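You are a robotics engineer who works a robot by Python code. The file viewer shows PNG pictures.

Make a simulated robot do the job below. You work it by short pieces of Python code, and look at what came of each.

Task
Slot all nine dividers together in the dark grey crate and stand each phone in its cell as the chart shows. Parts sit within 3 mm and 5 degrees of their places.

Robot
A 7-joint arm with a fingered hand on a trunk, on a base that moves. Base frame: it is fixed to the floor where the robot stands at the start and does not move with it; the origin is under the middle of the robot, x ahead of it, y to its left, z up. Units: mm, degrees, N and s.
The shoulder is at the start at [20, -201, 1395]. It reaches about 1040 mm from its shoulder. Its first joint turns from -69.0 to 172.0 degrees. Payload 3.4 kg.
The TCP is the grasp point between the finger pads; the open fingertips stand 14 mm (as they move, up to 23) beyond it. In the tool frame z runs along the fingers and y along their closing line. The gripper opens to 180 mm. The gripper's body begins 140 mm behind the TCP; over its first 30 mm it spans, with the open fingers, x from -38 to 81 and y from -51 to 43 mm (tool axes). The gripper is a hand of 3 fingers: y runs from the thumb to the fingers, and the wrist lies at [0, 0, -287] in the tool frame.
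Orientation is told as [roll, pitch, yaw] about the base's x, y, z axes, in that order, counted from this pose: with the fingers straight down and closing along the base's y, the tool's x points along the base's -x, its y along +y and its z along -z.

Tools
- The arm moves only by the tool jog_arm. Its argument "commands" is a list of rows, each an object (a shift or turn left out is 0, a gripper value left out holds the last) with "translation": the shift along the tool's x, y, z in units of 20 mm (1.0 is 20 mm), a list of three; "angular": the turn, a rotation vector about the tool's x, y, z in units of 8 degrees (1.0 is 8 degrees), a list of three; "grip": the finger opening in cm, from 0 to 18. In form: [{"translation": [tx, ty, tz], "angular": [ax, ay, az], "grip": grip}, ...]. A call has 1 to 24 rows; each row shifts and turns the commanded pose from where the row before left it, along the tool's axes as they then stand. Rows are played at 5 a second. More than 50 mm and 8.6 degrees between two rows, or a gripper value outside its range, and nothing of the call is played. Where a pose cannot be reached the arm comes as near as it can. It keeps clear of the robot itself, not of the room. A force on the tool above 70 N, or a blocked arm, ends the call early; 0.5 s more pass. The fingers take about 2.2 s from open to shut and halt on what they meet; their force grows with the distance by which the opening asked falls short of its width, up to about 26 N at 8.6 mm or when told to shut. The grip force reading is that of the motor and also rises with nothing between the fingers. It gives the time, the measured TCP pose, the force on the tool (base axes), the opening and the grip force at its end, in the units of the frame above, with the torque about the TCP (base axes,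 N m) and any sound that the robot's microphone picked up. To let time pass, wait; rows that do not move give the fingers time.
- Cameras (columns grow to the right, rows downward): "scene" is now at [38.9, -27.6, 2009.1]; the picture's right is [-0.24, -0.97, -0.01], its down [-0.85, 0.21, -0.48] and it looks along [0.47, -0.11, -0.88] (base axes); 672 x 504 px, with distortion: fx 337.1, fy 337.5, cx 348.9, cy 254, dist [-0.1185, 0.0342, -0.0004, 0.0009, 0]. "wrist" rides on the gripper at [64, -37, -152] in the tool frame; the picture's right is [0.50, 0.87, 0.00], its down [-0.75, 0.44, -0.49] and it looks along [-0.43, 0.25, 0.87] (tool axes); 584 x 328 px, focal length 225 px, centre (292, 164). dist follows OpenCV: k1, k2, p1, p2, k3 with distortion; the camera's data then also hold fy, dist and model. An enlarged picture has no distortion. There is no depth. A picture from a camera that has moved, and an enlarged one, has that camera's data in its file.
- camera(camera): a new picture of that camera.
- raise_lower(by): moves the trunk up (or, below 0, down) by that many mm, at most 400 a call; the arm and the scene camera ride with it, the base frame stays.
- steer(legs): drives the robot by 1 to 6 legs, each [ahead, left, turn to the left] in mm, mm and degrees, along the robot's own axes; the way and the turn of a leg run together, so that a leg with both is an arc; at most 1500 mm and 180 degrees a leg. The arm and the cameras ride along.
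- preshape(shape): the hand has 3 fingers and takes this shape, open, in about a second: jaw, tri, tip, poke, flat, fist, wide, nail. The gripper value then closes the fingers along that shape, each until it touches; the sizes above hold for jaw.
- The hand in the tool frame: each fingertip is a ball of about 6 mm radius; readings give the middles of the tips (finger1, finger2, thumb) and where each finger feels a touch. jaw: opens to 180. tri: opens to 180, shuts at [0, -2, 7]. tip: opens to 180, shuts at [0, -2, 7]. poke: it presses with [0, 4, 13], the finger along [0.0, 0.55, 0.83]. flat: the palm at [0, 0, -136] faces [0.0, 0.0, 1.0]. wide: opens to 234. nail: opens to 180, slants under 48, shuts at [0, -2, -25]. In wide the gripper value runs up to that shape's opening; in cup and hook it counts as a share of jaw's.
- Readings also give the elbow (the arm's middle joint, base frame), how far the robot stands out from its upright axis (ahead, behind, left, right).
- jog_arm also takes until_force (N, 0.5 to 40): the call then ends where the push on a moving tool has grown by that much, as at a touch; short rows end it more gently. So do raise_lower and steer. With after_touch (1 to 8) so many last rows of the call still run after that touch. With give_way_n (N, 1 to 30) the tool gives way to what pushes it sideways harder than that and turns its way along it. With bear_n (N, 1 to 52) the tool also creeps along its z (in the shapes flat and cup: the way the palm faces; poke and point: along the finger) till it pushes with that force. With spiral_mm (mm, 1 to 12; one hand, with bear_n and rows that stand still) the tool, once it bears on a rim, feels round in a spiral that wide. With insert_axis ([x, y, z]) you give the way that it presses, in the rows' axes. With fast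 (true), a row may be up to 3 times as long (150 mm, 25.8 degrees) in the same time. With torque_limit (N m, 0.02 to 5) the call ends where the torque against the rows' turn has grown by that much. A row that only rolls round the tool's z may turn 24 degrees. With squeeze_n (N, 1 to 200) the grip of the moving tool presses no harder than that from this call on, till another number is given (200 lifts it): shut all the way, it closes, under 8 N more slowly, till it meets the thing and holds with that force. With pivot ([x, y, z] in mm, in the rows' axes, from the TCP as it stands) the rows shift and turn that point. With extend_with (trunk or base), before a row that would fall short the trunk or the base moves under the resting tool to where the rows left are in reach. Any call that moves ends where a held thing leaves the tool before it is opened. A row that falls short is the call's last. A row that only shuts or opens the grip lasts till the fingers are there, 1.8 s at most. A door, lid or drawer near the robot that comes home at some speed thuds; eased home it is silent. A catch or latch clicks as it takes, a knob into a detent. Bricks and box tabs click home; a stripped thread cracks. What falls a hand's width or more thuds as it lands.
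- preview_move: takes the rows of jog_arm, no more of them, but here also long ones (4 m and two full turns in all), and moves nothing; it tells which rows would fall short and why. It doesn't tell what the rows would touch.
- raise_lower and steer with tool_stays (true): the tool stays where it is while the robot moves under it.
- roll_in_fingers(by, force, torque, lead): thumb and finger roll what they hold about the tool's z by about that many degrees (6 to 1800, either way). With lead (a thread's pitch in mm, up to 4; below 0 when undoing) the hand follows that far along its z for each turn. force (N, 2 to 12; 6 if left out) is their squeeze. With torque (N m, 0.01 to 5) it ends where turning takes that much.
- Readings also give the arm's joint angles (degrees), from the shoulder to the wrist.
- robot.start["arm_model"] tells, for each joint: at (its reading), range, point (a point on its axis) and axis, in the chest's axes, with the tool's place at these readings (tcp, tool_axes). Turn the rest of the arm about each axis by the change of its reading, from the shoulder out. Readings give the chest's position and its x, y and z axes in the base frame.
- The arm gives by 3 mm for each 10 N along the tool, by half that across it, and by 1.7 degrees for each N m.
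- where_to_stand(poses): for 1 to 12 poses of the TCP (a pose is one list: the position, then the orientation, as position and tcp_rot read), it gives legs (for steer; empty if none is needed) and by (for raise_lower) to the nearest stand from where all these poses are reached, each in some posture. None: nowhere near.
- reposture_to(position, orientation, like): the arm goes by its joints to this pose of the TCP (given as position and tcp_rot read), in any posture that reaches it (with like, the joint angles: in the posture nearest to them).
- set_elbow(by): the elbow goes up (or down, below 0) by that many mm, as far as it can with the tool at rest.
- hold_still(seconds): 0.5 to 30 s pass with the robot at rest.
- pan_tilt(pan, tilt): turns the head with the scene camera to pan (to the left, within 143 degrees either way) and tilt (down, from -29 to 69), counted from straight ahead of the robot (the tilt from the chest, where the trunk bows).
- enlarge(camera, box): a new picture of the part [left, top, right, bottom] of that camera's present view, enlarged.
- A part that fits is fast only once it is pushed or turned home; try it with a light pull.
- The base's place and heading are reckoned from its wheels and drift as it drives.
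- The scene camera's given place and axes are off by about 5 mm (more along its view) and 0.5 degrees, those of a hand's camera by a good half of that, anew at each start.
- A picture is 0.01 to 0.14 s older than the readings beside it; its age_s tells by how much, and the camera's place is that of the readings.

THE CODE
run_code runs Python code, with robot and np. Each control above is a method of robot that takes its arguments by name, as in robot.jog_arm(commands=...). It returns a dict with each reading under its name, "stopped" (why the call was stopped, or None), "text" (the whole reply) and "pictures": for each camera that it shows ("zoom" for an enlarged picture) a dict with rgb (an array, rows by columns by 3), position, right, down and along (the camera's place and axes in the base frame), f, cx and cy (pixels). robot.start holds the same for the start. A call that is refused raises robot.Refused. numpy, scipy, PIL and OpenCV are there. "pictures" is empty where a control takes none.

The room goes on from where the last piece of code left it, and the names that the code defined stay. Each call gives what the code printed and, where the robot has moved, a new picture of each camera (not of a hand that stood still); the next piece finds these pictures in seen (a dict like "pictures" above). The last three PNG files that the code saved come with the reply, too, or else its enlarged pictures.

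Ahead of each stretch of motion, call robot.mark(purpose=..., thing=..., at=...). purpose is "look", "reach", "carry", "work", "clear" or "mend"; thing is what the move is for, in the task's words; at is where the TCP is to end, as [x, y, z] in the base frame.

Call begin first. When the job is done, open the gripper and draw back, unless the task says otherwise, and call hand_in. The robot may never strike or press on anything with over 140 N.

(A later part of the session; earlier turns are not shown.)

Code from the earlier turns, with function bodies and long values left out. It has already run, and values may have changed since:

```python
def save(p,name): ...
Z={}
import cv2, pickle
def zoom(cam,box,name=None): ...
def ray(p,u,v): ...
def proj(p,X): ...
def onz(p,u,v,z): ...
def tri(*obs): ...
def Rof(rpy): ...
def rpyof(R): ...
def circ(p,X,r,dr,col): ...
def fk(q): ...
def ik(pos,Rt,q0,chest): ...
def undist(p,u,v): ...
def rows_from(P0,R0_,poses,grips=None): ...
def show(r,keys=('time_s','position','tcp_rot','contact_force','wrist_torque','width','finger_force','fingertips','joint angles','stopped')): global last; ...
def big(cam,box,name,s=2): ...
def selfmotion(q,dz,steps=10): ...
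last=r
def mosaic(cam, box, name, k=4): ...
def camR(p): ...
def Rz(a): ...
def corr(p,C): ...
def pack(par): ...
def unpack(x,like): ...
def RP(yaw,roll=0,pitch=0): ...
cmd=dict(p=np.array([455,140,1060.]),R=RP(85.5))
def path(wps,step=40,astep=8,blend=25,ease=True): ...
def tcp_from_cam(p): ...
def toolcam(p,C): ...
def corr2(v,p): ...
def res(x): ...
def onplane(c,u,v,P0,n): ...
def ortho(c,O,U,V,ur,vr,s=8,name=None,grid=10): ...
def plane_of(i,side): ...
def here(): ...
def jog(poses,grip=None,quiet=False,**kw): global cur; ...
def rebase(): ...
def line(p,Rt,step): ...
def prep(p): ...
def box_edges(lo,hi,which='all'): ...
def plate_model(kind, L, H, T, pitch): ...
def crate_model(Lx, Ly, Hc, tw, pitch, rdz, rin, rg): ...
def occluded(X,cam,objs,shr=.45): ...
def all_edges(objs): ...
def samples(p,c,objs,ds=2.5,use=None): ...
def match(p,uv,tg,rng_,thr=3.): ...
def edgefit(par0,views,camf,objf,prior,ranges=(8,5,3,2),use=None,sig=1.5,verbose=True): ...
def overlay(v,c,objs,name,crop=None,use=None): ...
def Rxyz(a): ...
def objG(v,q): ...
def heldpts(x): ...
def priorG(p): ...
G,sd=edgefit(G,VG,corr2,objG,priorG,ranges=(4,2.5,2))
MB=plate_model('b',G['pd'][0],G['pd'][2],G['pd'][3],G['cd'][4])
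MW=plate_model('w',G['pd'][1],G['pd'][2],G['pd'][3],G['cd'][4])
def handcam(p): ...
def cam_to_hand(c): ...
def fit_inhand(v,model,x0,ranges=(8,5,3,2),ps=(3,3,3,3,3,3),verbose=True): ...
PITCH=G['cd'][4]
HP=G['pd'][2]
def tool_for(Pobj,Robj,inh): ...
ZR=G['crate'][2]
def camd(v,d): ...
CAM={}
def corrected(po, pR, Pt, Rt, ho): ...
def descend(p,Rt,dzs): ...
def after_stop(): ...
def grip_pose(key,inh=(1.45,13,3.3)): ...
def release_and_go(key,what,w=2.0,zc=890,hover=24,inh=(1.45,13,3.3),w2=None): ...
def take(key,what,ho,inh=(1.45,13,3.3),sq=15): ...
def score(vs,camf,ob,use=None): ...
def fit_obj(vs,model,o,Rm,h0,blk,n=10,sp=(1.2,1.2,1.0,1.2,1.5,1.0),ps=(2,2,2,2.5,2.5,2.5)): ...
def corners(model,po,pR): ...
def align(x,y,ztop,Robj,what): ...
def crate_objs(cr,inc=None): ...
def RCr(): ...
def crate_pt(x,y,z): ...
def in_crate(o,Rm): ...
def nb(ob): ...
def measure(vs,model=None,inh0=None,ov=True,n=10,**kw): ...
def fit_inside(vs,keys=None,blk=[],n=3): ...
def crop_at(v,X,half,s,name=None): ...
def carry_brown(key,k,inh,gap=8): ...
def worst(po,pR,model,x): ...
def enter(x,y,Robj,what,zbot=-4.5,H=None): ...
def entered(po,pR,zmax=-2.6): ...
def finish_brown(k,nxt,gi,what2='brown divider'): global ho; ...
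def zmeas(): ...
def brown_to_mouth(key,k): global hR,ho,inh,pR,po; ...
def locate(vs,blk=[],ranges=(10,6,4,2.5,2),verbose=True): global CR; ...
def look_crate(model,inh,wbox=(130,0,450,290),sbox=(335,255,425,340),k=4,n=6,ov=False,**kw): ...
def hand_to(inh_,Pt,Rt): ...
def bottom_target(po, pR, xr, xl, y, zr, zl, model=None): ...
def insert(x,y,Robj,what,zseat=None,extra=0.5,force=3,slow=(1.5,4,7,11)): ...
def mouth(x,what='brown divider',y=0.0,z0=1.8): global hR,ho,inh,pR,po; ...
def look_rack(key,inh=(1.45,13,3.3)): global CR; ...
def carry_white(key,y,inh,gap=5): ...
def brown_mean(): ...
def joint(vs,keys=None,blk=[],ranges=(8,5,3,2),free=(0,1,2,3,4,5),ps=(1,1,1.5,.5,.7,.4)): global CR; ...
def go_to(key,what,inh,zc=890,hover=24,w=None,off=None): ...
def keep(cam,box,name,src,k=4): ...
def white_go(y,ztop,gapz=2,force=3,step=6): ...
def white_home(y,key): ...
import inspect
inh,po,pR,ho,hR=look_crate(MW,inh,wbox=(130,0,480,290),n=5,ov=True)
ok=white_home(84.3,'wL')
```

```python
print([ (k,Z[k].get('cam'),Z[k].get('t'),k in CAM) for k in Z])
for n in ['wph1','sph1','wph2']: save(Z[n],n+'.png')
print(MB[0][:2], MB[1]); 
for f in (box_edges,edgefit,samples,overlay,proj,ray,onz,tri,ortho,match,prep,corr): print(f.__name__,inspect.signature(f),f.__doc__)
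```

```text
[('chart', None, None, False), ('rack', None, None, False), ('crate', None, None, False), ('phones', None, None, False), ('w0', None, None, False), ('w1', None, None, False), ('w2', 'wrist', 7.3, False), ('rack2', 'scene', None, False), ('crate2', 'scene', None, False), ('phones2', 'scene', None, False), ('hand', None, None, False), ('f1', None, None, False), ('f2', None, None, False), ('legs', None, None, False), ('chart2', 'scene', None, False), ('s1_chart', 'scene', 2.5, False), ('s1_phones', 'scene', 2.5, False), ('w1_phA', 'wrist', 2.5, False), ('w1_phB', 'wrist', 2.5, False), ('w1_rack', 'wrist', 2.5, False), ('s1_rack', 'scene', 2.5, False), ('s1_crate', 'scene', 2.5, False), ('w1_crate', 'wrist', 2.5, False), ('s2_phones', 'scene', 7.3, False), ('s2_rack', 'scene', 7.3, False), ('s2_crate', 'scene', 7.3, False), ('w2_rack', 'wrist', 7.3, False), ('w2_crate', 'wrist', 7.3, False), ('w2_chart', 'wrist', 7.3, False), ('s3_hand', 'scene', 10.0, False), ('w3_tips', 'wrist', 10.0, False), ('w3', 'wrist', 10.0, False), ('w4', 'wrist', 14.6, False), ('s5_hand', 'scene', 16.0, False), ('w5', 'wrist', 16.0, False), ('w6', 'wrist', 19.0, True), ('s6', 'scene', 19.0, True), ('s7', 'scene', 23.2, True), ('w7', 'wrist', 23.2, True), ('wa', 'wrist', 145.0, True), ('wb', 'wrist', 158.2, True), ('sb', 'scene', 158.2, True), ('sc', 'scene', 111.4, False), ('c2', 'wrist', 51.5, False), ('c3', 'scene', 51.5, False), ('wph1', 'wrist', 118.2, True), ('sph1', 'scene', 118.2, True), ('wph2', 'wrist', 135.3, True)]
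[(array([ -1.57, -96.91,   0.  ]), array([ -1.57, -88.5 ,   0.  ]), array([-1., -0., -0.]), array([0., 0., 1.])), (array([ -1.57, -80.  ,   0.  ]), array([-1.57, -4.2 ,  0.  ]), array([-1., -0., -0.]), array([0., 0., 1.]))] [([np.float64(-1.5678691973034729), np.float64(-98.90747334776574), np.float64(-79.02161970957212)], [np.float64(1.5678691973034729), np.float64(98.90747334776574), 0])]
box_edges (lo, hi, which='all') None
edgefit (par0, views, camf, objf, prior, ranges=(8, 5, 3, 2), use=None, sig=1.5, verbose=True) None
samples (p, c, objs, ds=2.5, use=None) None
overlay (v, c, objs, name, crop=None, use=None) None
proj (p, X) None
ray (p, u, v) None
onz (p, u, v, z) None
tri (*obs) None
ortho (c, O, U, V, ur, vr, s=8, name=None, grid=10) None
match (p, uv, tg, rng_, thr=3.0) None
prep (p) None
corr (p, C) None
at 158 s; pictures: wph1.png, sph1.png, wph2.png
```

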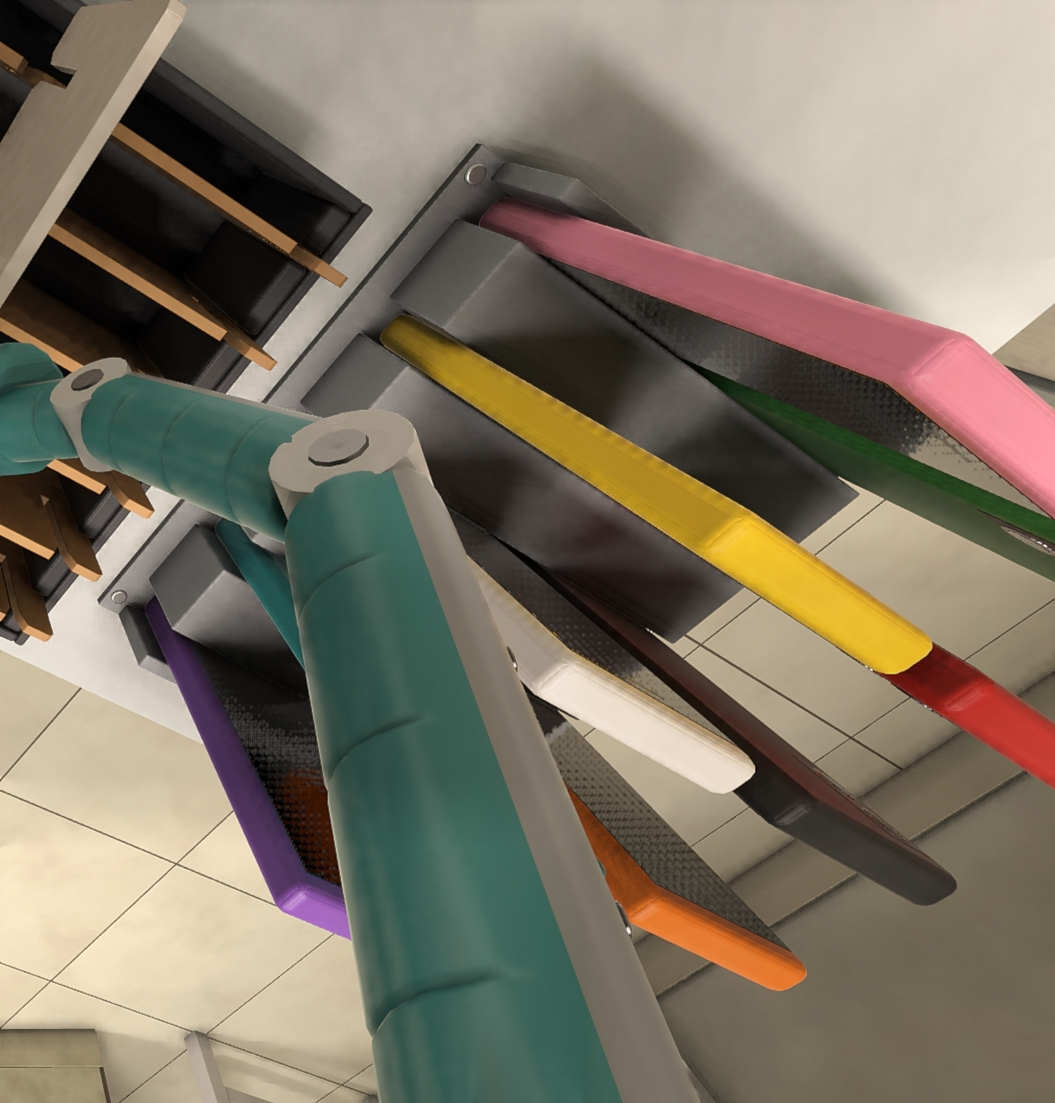

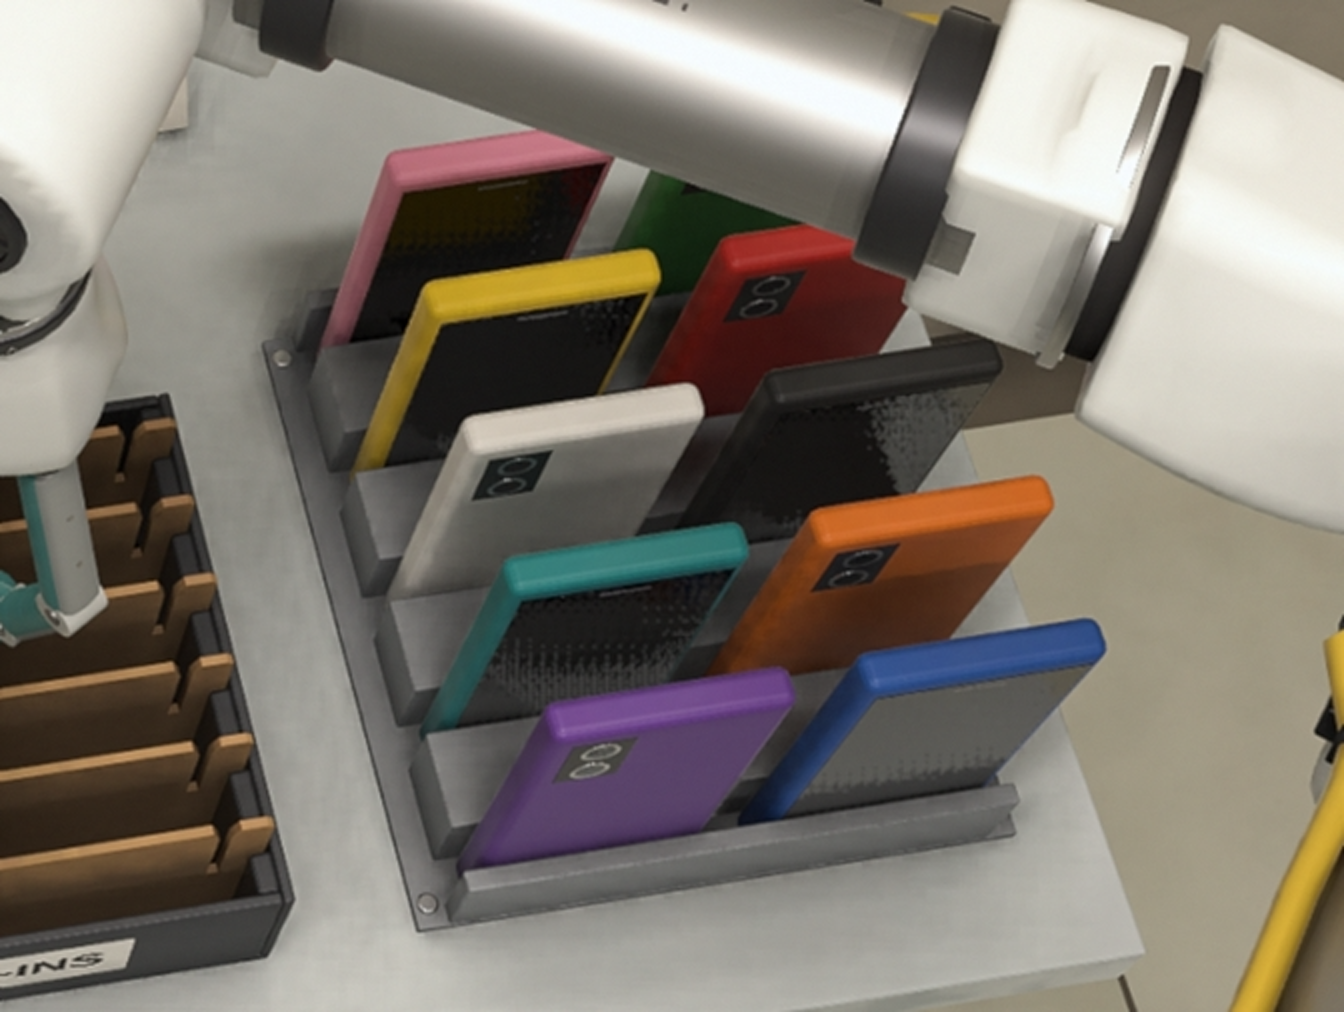

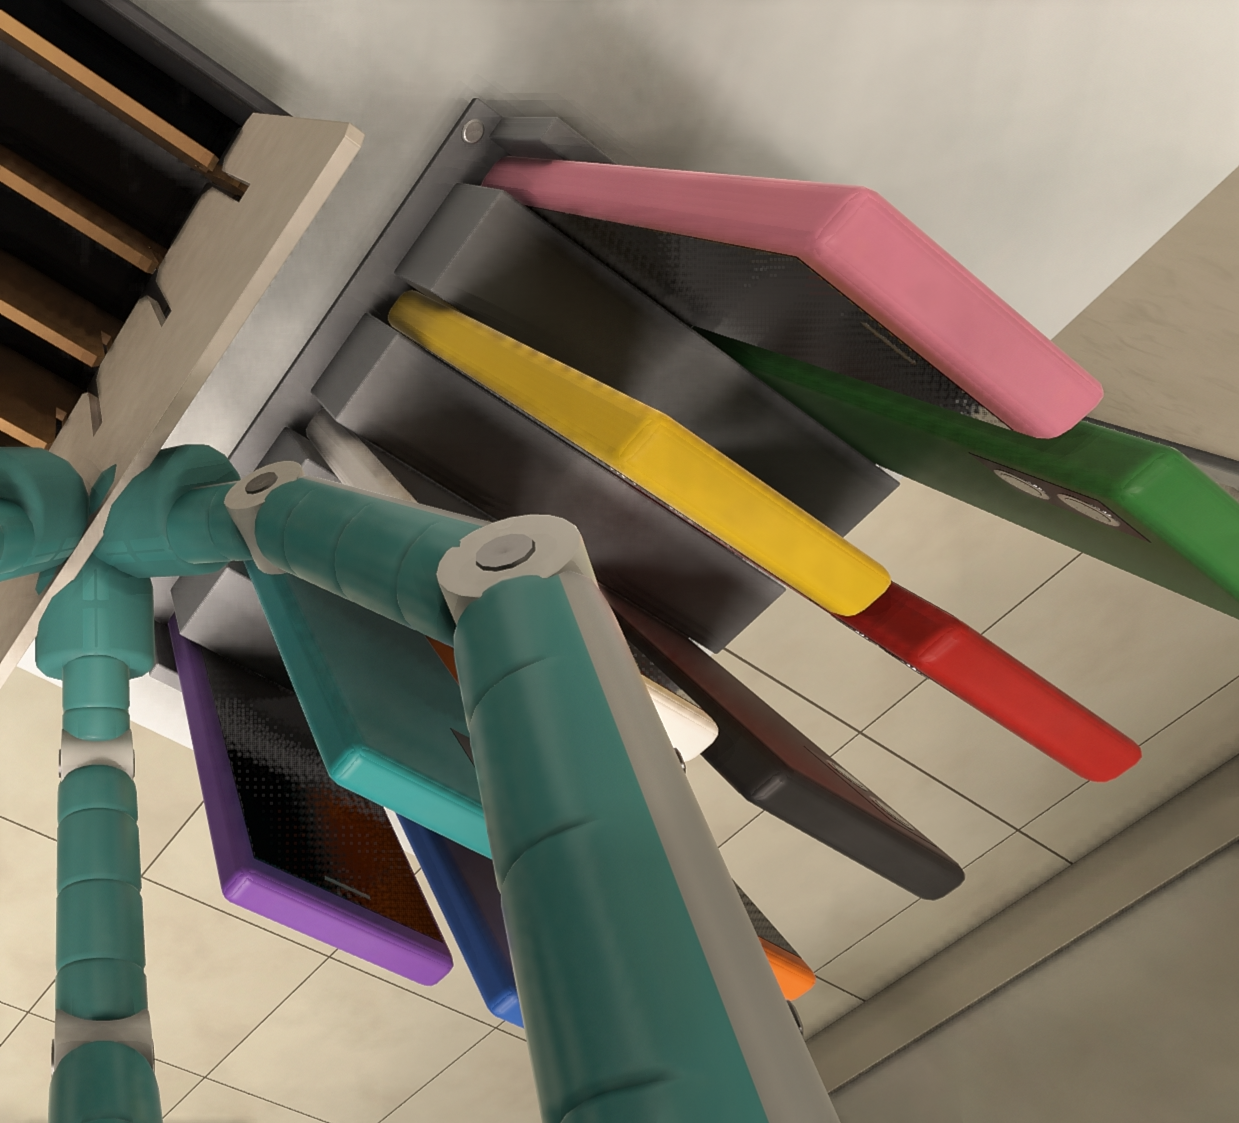

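```python
S=CAM['sph1'];W2=CAM['wph2'];W1=CAM['wph1']
for nm,a,b in [('yellow',(540,281),(757,512)),('black',(880,369),(858,832)),('purple',(668,701),(337,927))]:
    print(nm,tri((S,*a),(W2,*b)))
for nm,a,b in [('yellow',(540,281),(820,594)),('black',(880,369),(866,850)),('orange',(928,509),(720,942)),('white',(583,415),(645,727))]:
    print(nm,tri((S,*a),(W1,*b)))
import dis
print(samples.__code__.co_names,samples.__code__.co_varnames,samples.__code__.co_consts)
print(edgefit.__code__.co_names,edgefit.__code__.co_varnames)
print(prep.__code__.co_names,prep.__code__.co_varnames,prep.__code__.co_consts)
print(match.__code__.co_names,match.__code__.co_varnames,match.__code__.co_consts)
```

```text
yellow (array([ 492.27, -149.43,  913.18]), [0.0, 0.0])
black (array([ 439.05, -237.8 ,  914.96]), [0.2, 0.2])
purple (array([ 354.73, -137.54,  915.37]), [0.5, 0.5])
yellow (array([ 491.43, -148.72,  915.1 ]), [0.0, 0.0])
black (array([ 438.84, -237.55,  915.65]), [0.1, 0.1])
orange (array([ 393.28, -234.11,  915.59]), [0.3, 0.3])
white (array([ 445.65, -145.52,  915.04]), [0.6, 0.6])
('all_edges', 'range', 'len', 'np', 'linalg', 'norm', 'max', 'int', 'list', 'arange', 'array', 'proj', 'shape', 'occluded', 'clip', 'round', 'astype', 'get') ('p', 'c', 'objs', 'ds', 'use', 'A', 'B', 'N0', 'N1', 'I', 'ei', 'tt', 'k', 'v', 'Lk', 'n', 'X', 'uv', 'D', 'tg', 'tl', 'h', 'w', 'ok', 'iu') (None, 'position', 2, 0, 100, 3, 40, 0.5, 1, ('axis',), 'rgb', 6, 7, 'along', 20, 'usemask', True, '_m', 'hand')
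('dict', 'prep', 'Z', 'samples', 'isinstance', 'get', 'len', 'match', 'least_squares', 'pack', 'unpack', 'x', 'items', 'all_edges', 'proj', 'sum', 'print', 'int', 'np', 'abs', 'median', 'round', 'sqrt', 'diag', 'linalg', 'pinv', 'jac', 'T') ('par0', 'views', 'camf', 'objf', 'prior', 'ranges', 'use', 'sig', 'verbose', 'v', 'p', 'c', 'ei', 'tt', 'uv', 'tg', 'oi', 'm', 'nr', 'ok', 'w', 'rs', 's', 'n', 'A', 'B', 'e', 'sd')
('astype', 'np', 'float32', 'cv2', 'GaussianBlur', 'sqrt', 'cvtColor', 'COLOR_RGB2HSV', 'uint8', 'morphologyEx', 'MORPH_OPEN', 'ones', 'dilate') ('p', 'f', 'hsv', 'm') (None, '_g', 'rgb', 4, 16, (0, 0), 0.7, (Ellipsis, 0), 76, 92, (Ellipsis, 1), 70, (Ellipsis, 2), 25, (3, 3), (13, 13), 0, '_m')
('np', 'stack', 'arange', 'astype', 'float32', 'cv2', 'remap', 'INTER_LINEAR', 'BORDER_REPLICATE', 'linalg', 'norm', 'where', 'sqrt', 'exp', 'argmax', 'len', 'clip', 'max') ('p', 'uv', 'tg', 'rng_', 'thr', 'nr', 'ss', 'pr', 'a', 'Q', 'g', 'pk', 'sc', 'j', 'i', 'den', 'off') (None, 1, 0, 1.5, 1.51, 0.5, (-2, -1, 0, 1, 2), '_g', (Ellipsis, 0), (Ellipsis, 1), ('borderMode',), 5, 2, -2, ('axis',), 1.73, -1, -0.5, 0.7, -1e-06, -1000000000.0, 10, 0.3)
at 158 s; pictures: none, as the robot has not moved
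```

```python
PD=np.array([11.5,72.,145.,2.5,2.5])   # T,W,H,r,screen inset
def phone_model(c,o,Rm,D=None,side=-1,bottom=True):
    """side: -1 screen on local -x face, +1 on +x, 0 none"""
    T,Wd,H,r,s=PD if D is None else D
    cl=Rm.T@(c-o);hx,hy=T/2-r,Wd/2-r;z0,z1=-H+r,-r;E=[];ex,ey,ez=np.eye(3);m=1.0
    raw=[]
    for a in(-1,1):
        for b in(-1,1): raw.append((np.array([a*hx,b*hy,z0+m]),np.array([a*hx,b*hy,z1-m]),a*ex,b*ey))
    for z,b in((z1,1),(z0,-1)):
        if b<0 and not bottom: continue
        for a in(-1,1):
            raw.append((np.array([a*hx,-hy+m,z]),np.array([a*hx,hy-m,z]),a*ex,b*ez))
            raw.append((np.array([-hx+.3,a*hy,z]),np.array([hx-.3,a*hy,z]),a*ey,b*ez))
    for A,B,n1,n2 in raw:
        d=cl-A;d1,d2=d@n1,d@n2;L=np.hypot(d1,d2);ph=np.arctan2(d2,d1);al=np.arccos(min(1,r/L))
        cand=[(ph+sg*al-np.pi/4+np.pi)%(2*np.pi)-np.pi for sg in(-1,1)];t=min(cand,key=abs)
        vis=abs(t)<=np.pi/4+1e-3;t=np.clip(t,-np.pi/4,np.pi/4)+np.pi/4;n=np.cos(t)*n1+np.sin(t)*n2
        u=cl-(A+B)/2;u=u/np.linalg.norm(u)*(1 if vis else -1)
        E.append((A+r*n,B+r*n,u,u))
    if side:
        x=side*(T/2+.05);n=side*ex;u=n if (cl-[x,0,-20])@n>.12*np.linalg.norm(cl) else -(cl-[x,0,-20])/np.linalg.norm(cl-[x,0,-20])
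        y=Wd/2-s
        E+=[(np.array([x,-y+1,-s]),np.array([x,y-1,-s]),u,u),(np.array([x,-y,-s-1]),np.array([x,-y,-H+s+1]),u,u),(np.array([x,y,-s-1]),np.array([x,y,-H+s+1]),u,u)]
    k=.45*r
    return (E,[([-T/2+k,-Wd/2+k,-H+k],[T/2-k,Wd/2-k,-k])])
names=[['purple','teal','white','yellow','pink'],['blue','orange','black','red','green']]
SIDE={n:(1 if n in('green','red','white','orange','purple') else -1) for c in names for n in c}
Ry=Rz(-4.6);PH={}
for ci,col in enumerate(names):
    for i,n in enumerate(col):
        p=np.array([445.7,-145.4,915.2])+Ry@[(i-2)*45.8,-ci*92.5,0];PH[n]=np.r_[p,0,0,-4.6]
RACKB=(([],[([-115,-140,-150],[115,45,-118])]),np.array([445.7,-145.4,915.2]),Ry)
def phone_objs(c,ph=None,D=None,skip=()):
    return [(phone_model(c['position'],q[:3],Rxyz(q[3:]),D,SIDE[n],False),q[:3],Rxyz(q[3:])) for n,q in (ph or PH).items() if n not in skip]
CAM['phones2']=corr(Z['phones2'],G)
for v in ['s1_phones','s2_phones','w1_phA','w1_phB']: print(v,Z[v]['position'],Z[v]['rgb'].shape,Z[v]['f'])
Z['sph1']['usemask']=False
for i,v in enumerate(['sph1','wph2','phones2']): overlay(v,CAM[v],phone_objs(CAM[v])+[RACKB],'ov%d'%i)
```

```text
s1_phones [  38.4  235.4 2009.1] (1012, 1344, 3) 3924.0
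s2_phones [  41.1  237.9 2007.9] (1012, 1344, 3) 3924.0
w1_phA [ 282.6 -156.5 1185.7] (656, 1168, 3) 1381.0
w1_phB [ 282.6 -156.5 1185.7] (656, 1168, 3) 1339.8
at 158 s; pictures: ov0.png, ov1.png, ov2.png
```

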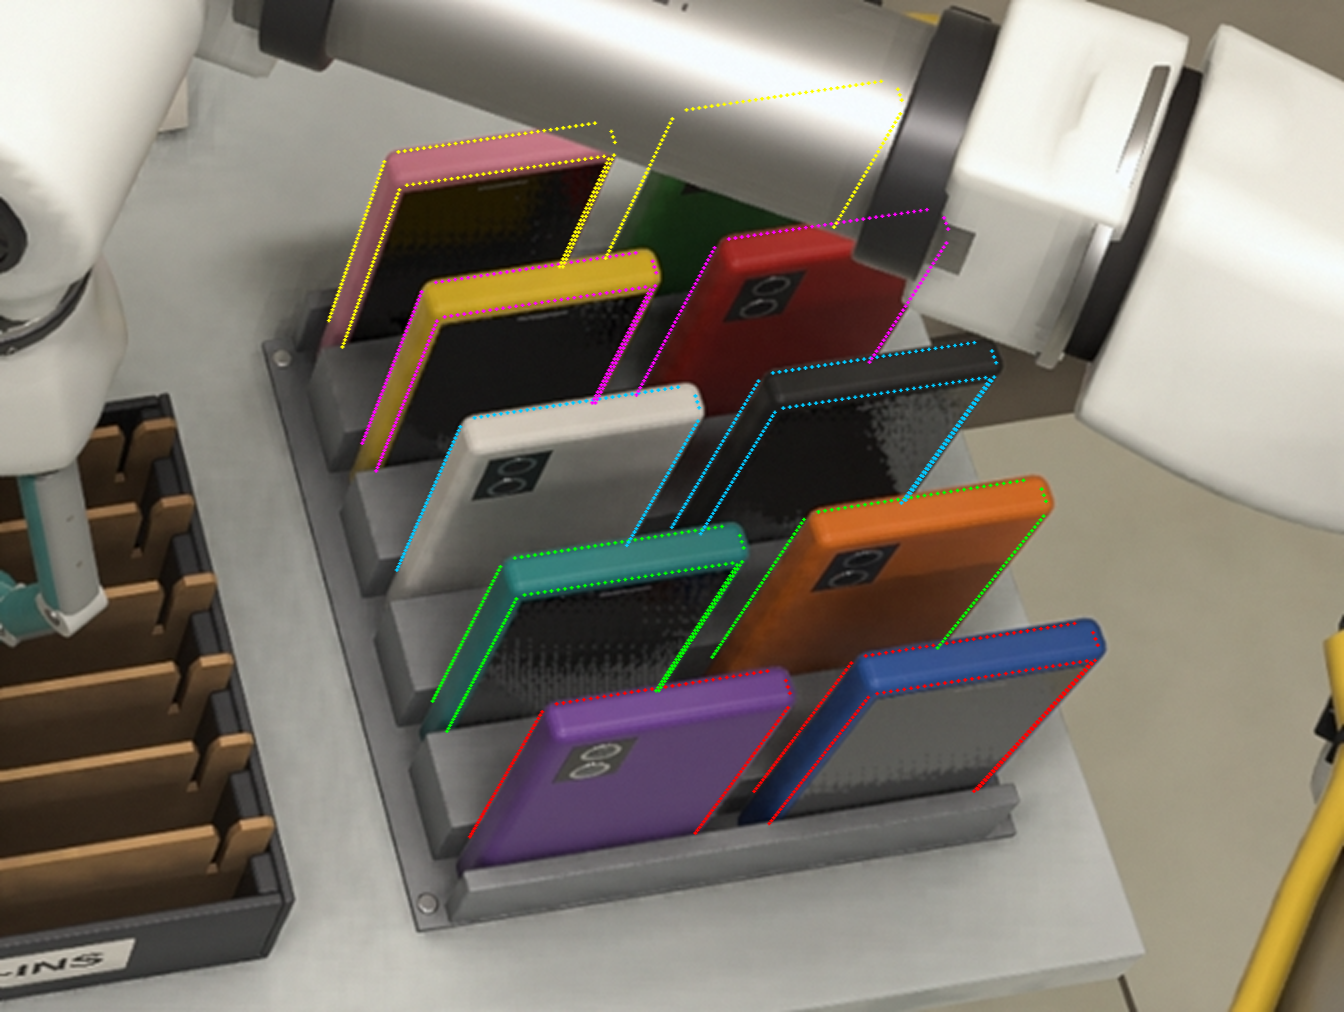

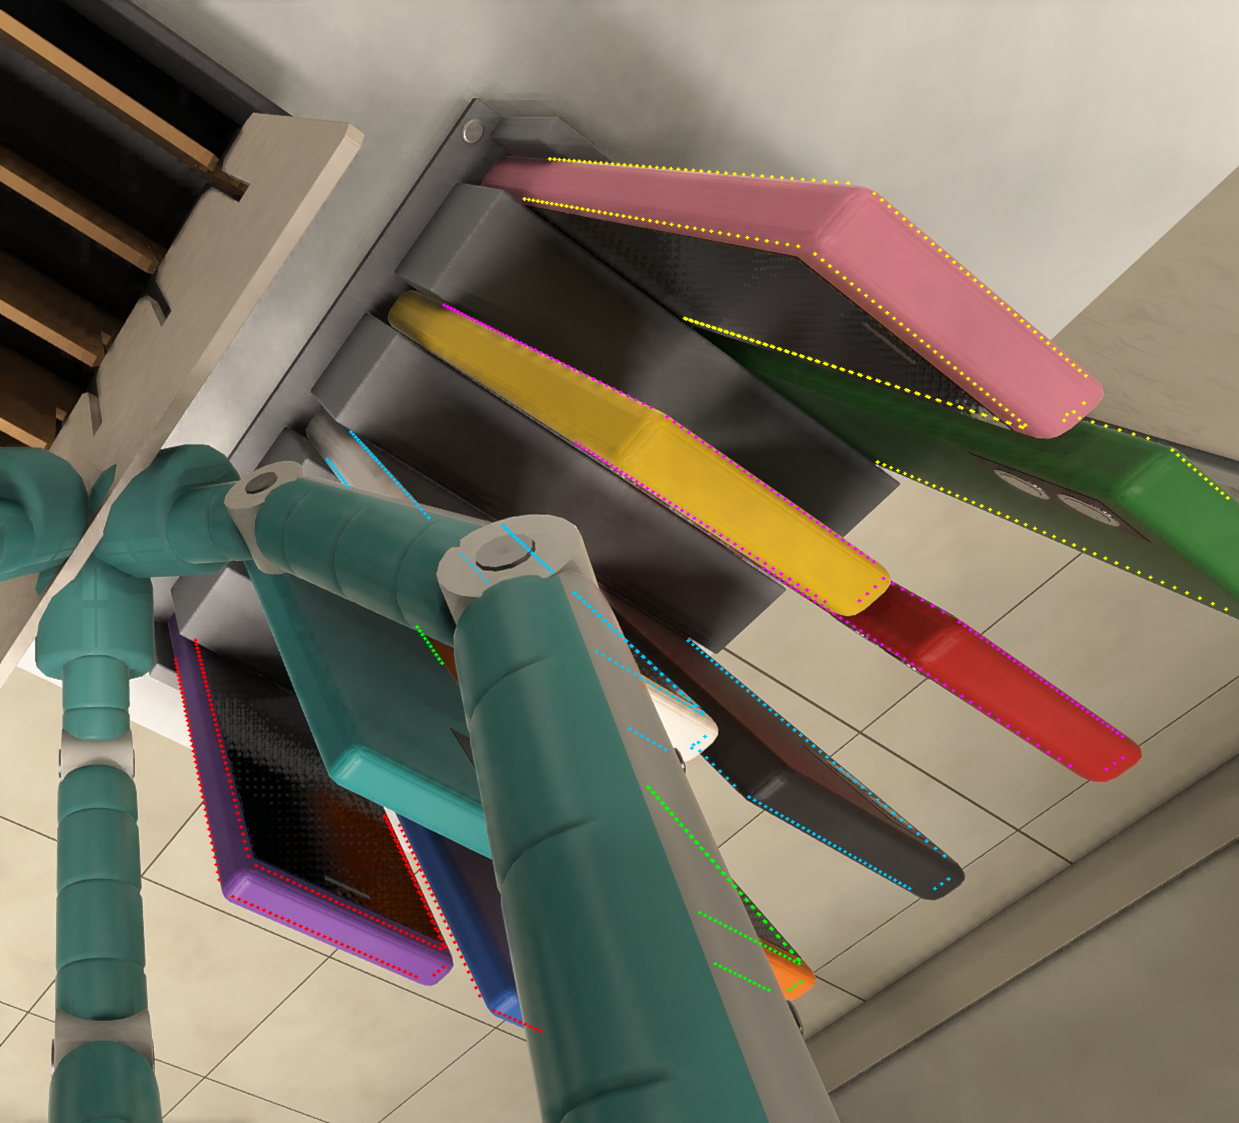

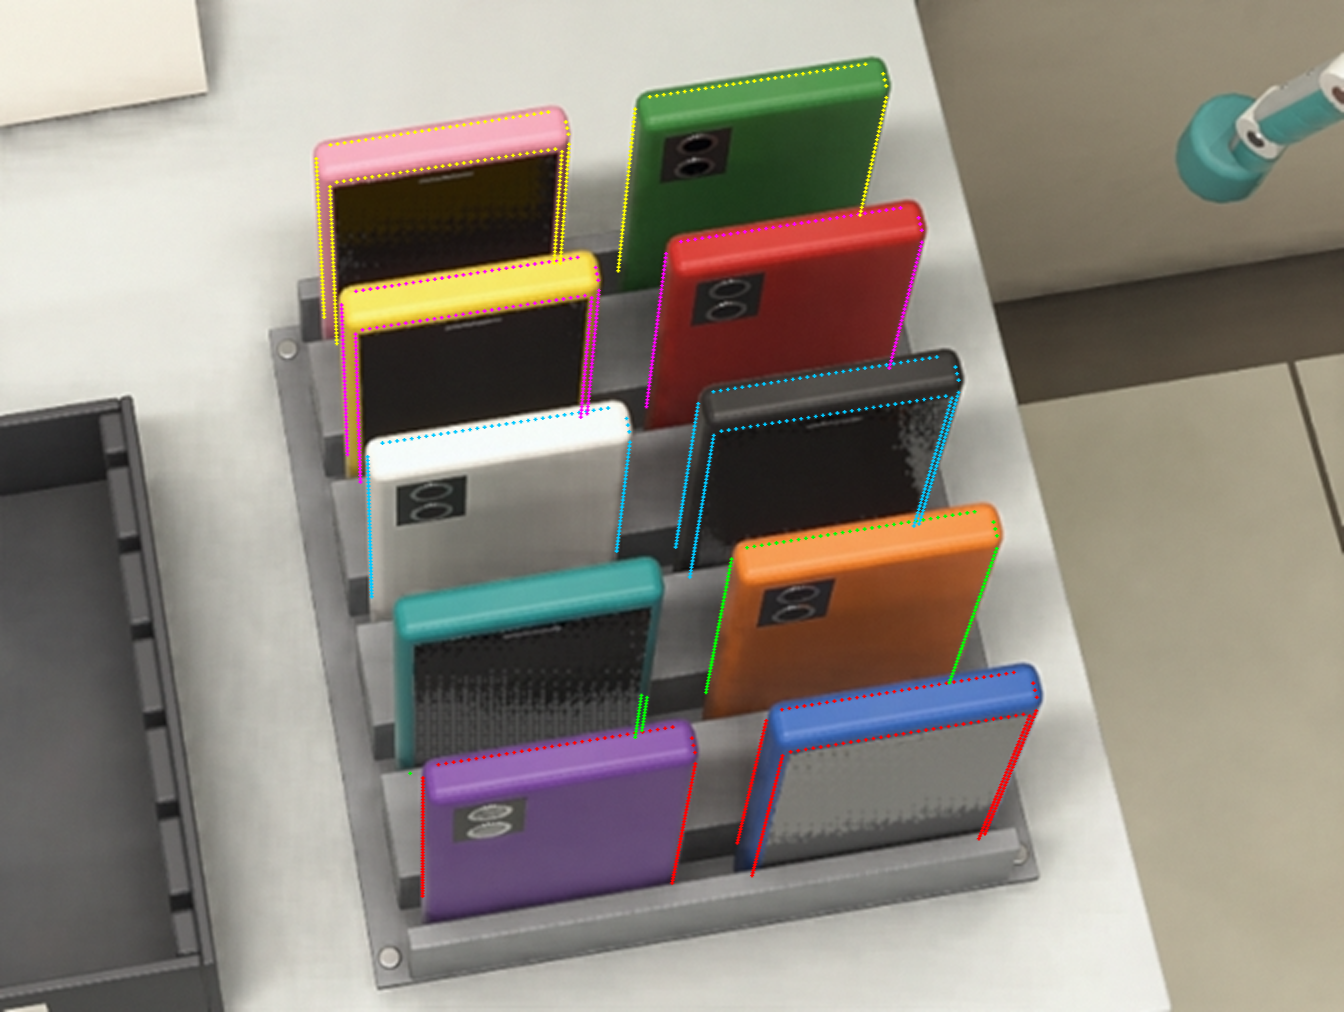

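```python
FPOLY=[[(294,111),(252,111),(246,125),(195,129),(157,125),(151,148),(106,330),(206,330),(202,168),(262,153),(294,152)],
 [(298,109),(340,109),(360,114),(400,126),(437,126),(441,148),(507,330),(415,330),(393,168),(340,147),(298,149)],
 [(279,138),(315,138),(315,186),(311,191),(317,330),(283,330),(284,191),(279,186)]]
def fingermask(v):
    p=prep(Z[v]);m=np.zeros(p['rgb'].shape[:2],np.uint8)
    for poly in FPOLY:
        q=(np.array(poly,float)-[291.5,163.5])/224.6*p['f']+[p['cx'],p['cy']];cv2.fillPoly(m,[q.round().astype(np.int32)],1)
    p['_m']=m.astype(p['_m'].dtype);Z[v]['_m']=p['_m'];Z[v]['usemask']=True
for v in('wph1','wph2'):fingermask(v)
p=prep(Z['sph1']);m=np.zeros(p['rgb'].shape[:2],np.uint8);cv2.fillPoly(m,[np.array([(250,0),(250,60),(600,165),(850,245),(905,315),(1080,380),(1344,540),(1344,0)],np.int32)],1);p['_m']=m.astype(p['_m'].dtype);Z['sph1']['usemask']=True
Z['phones2']['usemask']=False
C0={v:CAM[v] for v in('sph1','wph1','wph2','phones2')}
def shifted(c,d):
    c=dict(c);Rn=Rxyz(d[3:]);c.update(position=c['position']+d[:3],right=Rn@c['right'],down=Rn@c['down'],along=Rn@c['along']);return c
vs=list(C0)
def gridph(q):
    g=q['g'];Ry=Rz(g[3]);return {n:np.r_[g[:3]+Ry@[(i-2)*g[4],-ci*g[5],0],0,0,g[3]] for ci,col in enumerate(names) for i,n in enumerate(col)}
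cf=lambda v,q:shifted(C0[v],q['d'][vs.index(v)])
Dof=lambda q:np.r_[q['D'][:2],145,q['D'][2:]]
of=lambda v,q:phone_objs(C0[v],gridph(q),Dof(q))+[RACKB]
sg=np.array([[.3,.3,.3,.02,.02,.02],[.4,.4,.4,.07,.07,.07],[.4,.4,.4,.07,.07,.07],[3,3,2,.1,.1,.1]])
import time;t=time.time()
q0=dict(g=np.array([445.7,-145.4,915.2,-4.6,45.8,92.5]),D=np.array([12.,72.5,2.5,2.8]),d=np.zeros((4,6)))
q,sd=edgefit(q0,vs,cf,of,lambda q:np.r_[(q['d']/sg).ravel(),(q['D']-q0['D'])/2],ranges=(10,6,4,3,2),verbose=False)
print(q,sd['g'],sd['D'],time.time()-t)
for v in vs: print(v,score([v],lambda v:cf(v,q),of(v,q))[1])
for i,v in enumerate(['sph1','wph2','wph1']): overlay(v,cf(v,q),of(v,q),'ov%d'%i)
```

```text
{'g': array([ 445.12, -146.15,  917.37,   -4.44,   45.78,   93.29]), 'D': array([13.14, 73.4 ,  4.32,  4.2 ]), 'd': array([[-0.12, -0.1 , -0.07, -0.01,  0.01, -0.  ],
       [ 0.1 ,  0.25,  0.13, -0.04,  0.02,  0.  ],
       [ 0.16, -0.07, -0.02, -0.05,  0.05, -0.02],
       [-2.05, -0.47,  0.49, -0.01, -0.02,  0.02]])} [0.27 0.3  0.38 0.03 0.03 0.06] [0.04 0.1  0.13 0.05] 110.67371320724487
sph1 [(0.64, 1356)]
wph1 [(0.76, 789)]
wph2 [(0.73, 812)]
phones2 [(0.69, 1532)]
at 158 s; pictures: ov0.png, ov1.png, ov2.png
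```

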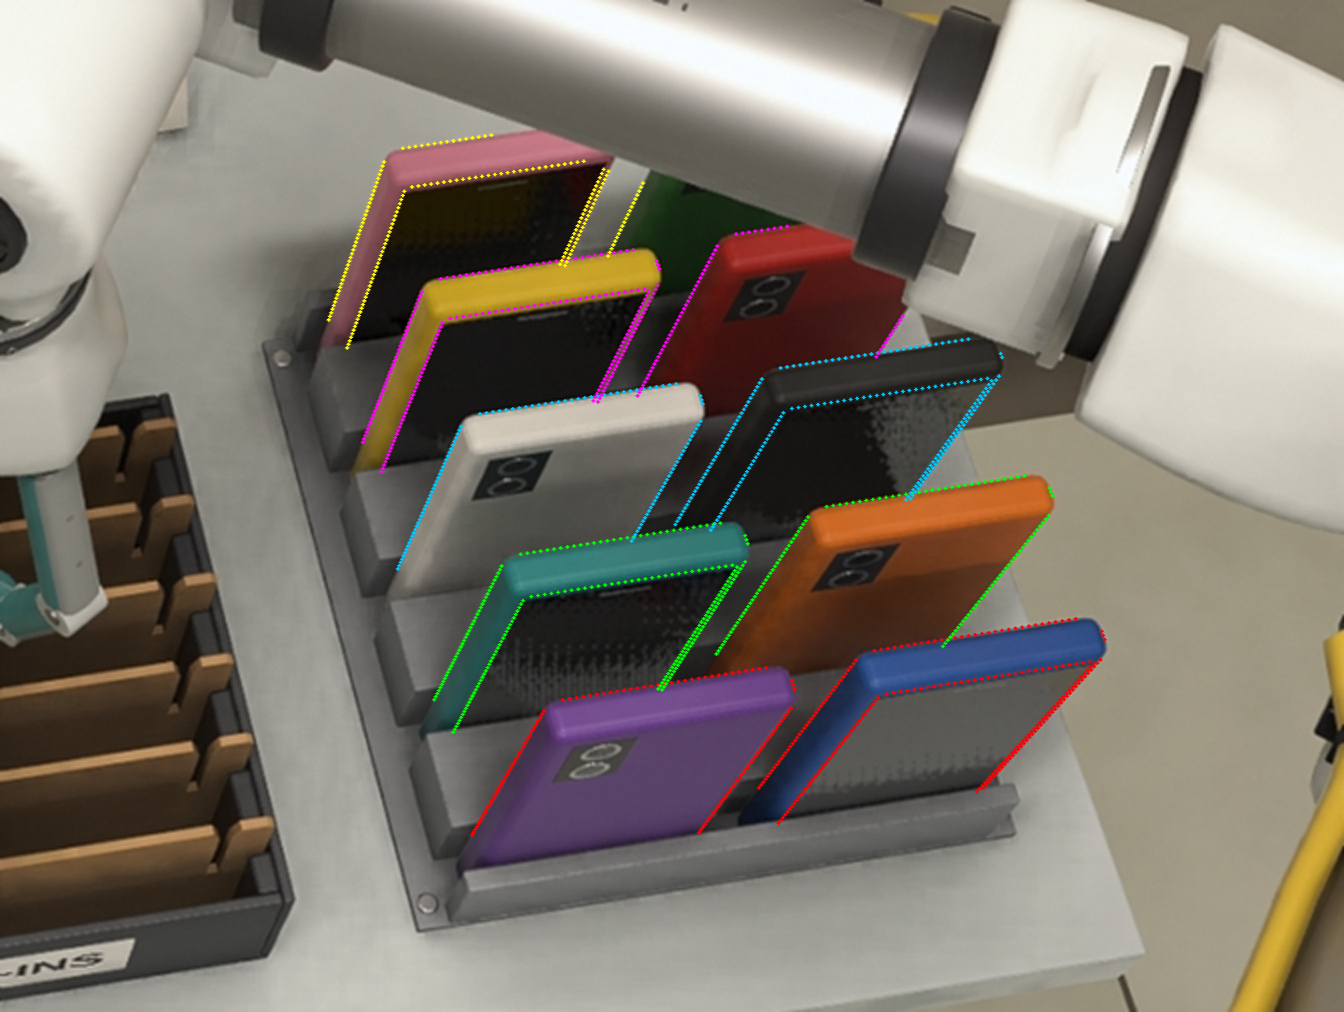

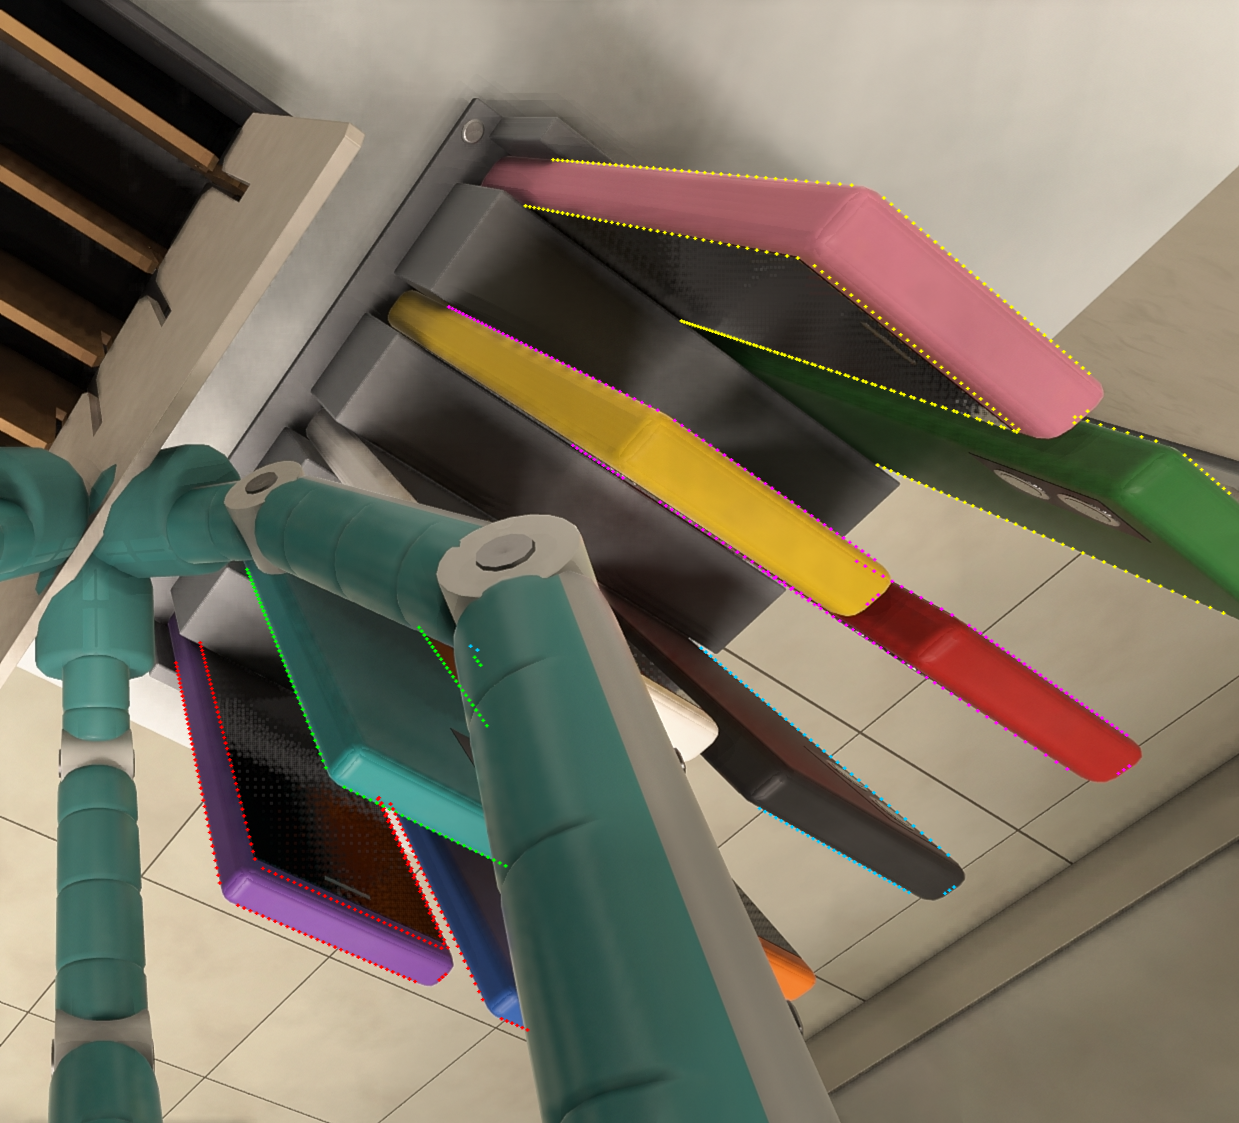

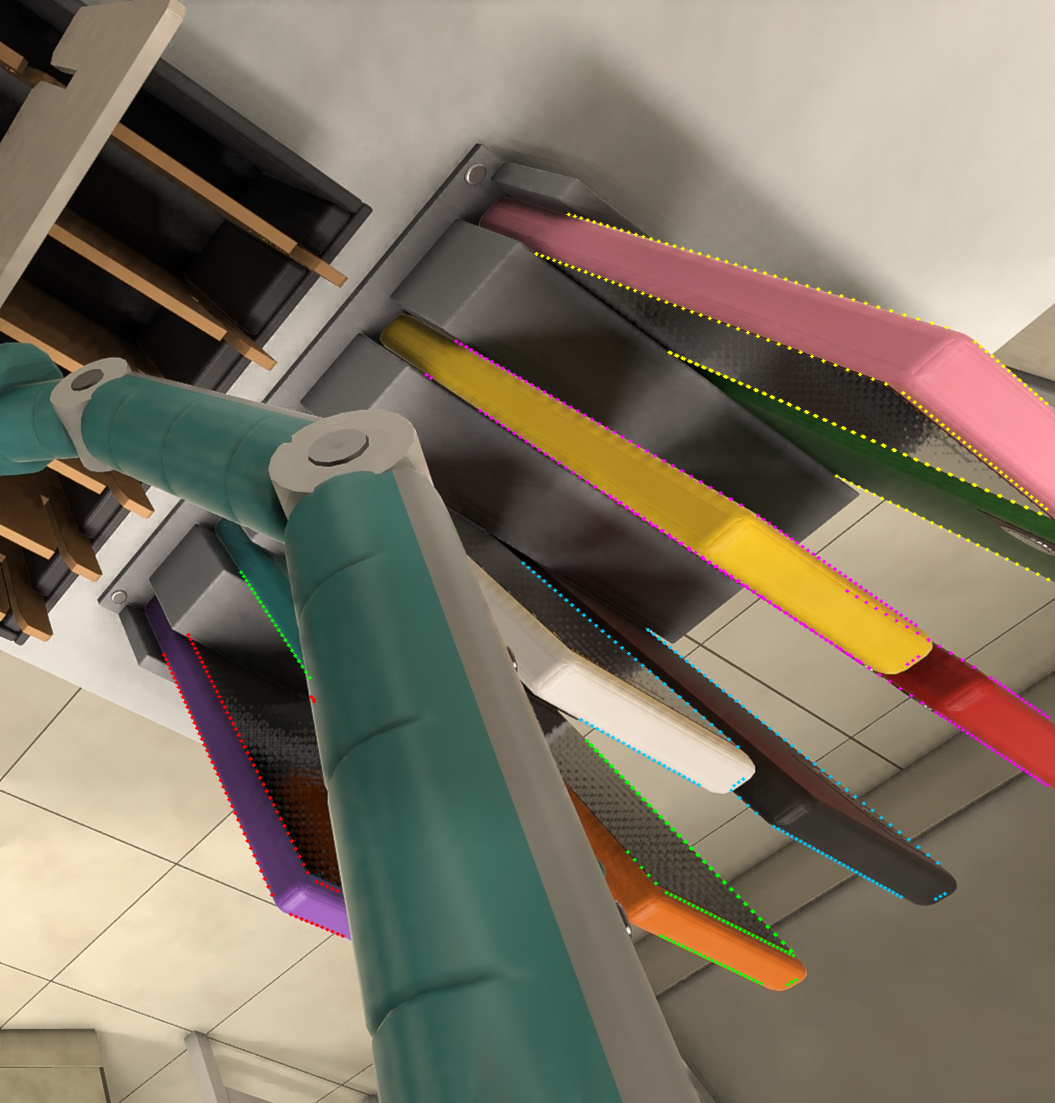

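```python
PD=np.array([13.1,73.4,148.,4.2,4.2]);PH=gridph(q)
for v in vs: CAM[v]=cf(v,q)
# individual x,y of each phone
PM={v:{n:phone_model(CAM[v]['position'],p[:3],Rxyz(p[3:]),None,SIDE[n],False) for n,p in PH.items()} for v in vs}
ks=list(PH);x0=np.array([PH[n][:3] for n in ks])
of2=lambda v,q:[(PM[v][n],q['x'][i],Rxyz(PH[n][3:])) for i,n in enumerate(ks)]+[RACKB]
q2,sd=edgefit(dict(x=x0),vs,lambda v,q:CAM[v],of2,lambda q:((q['x']-x0)/[1,1,.5]).ravel(),ranges=(5,3,2),verbose=False)
for i,n in enumerate(ks): print(n,q2['x'][i],q2['x'][i]-x0[i]);PH[n][:3]=q2['x'][i]
CELL={'red':(0,1),'green':(1,1),'orange':(2,1),'blue':(3,1),'black':(4,1),'white':(0,0),'purple':(1,0),'yellow':(2,0),'pink':(3,0),'teal':(4,0)}
def cellxy(n): i,c=CELL[n];return np.array([(i-2)*PITCH-.1,(42.7 if c else -41.75)])
ORDER=[('teal',265.5,265.5),('pink',265.5,265.5),('yellow',265.5,265.5),('red',265.5,85.5),('purple',85.5,265.5),('green',265.5,85.5),('white',85.5,265.5),('orange',265.5,85.5),('blue',85.5,85.5),('black',85.5,85.5)]
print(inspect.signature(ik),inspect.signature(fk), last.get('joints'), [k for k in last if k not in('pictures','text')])
for n,yp,yc in ORDER:
    p0=cmd['p'];ps=[(np.r_[p0[:2],960],cmd['R']),(np.r_[PH[n][:2],960],RP(yp)),(PH[n][:3],RP(yp)),(PH[n][:3]+[0,0,160],RP(yp)),((PH[n][:3]+[0,0,160]+crate_pt(*cellxy(n),1077))/2,RP((yp+yc)/2)),(crate_pt(*cellxy(n),1077),RP(yc)),(crate_pt(*cellxy(n),917),RP(yc))]
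    print(n,robot.preview_move(commands=rows_from(cmd['p'],cmd['R'],ps))['text'][:400])
```

```text
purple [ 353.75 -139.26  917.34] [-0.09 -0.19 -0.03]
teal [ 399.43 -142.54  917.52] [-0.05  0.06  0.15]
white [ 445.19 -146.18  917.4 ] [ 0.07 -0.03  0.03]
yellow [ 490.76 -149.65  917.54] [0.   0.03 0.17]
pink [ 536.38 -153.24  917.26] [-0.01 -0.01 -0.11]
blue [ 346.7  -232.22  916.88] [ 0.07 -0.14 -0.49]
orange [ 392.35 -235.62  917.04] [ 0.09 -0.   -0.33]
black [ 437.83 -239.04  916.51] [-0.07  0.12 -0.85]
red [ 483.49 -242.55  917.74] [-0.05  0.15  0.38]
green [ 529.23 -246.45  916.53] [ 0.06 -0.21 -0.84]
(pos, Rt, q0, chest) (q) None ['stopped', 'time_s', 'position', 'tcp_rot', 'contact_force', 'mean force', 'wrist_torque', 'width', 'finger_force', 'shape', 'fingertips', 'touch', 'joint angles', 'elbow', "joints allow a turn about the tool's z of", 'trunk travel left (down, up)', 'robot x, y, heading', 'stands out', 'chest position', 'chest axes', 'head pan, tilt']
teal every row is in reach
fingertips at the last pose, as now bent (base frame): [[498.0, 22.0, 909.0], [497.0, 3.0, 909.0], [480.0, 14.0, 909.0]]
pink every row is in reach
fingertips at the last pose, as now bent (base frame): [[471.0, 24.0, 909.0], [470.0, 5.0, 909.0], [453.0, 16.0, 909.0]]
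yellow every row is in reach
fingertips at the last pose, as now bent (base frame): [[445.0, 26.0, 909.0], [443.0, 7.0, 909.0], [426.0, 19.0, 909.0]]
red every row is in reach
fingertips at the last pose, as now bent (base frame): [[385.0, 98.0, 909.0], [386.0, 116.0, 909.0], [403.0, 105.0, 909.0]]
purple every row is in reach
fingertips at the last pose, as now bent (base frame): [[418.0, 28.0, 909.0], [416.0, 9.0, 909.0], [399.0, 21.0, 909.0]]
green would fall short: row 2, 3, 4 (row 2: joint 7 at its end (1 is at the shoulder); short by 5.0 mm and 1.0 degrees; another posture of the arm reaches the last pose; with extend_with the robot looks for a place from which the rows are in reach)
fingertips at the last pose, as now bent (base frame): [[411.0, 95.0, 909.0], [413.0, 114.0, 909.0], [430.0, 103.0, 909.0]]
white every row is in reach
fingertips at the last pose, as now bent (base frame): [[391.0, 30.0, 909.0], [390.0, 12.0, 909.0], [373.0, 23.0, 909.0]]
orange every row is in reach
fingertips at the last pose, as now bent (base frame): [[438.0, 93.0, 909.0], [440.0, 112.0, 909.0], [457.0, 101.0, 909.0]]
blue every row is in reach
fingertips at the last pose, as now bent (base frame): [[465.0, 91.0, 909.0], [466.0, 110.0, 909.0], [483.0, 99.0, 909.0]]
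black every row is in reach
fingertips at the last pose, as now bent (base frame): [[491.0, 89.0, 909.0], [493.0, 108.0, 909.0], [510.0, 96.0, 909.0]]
at 158 s; pictures: scene, wrist
```

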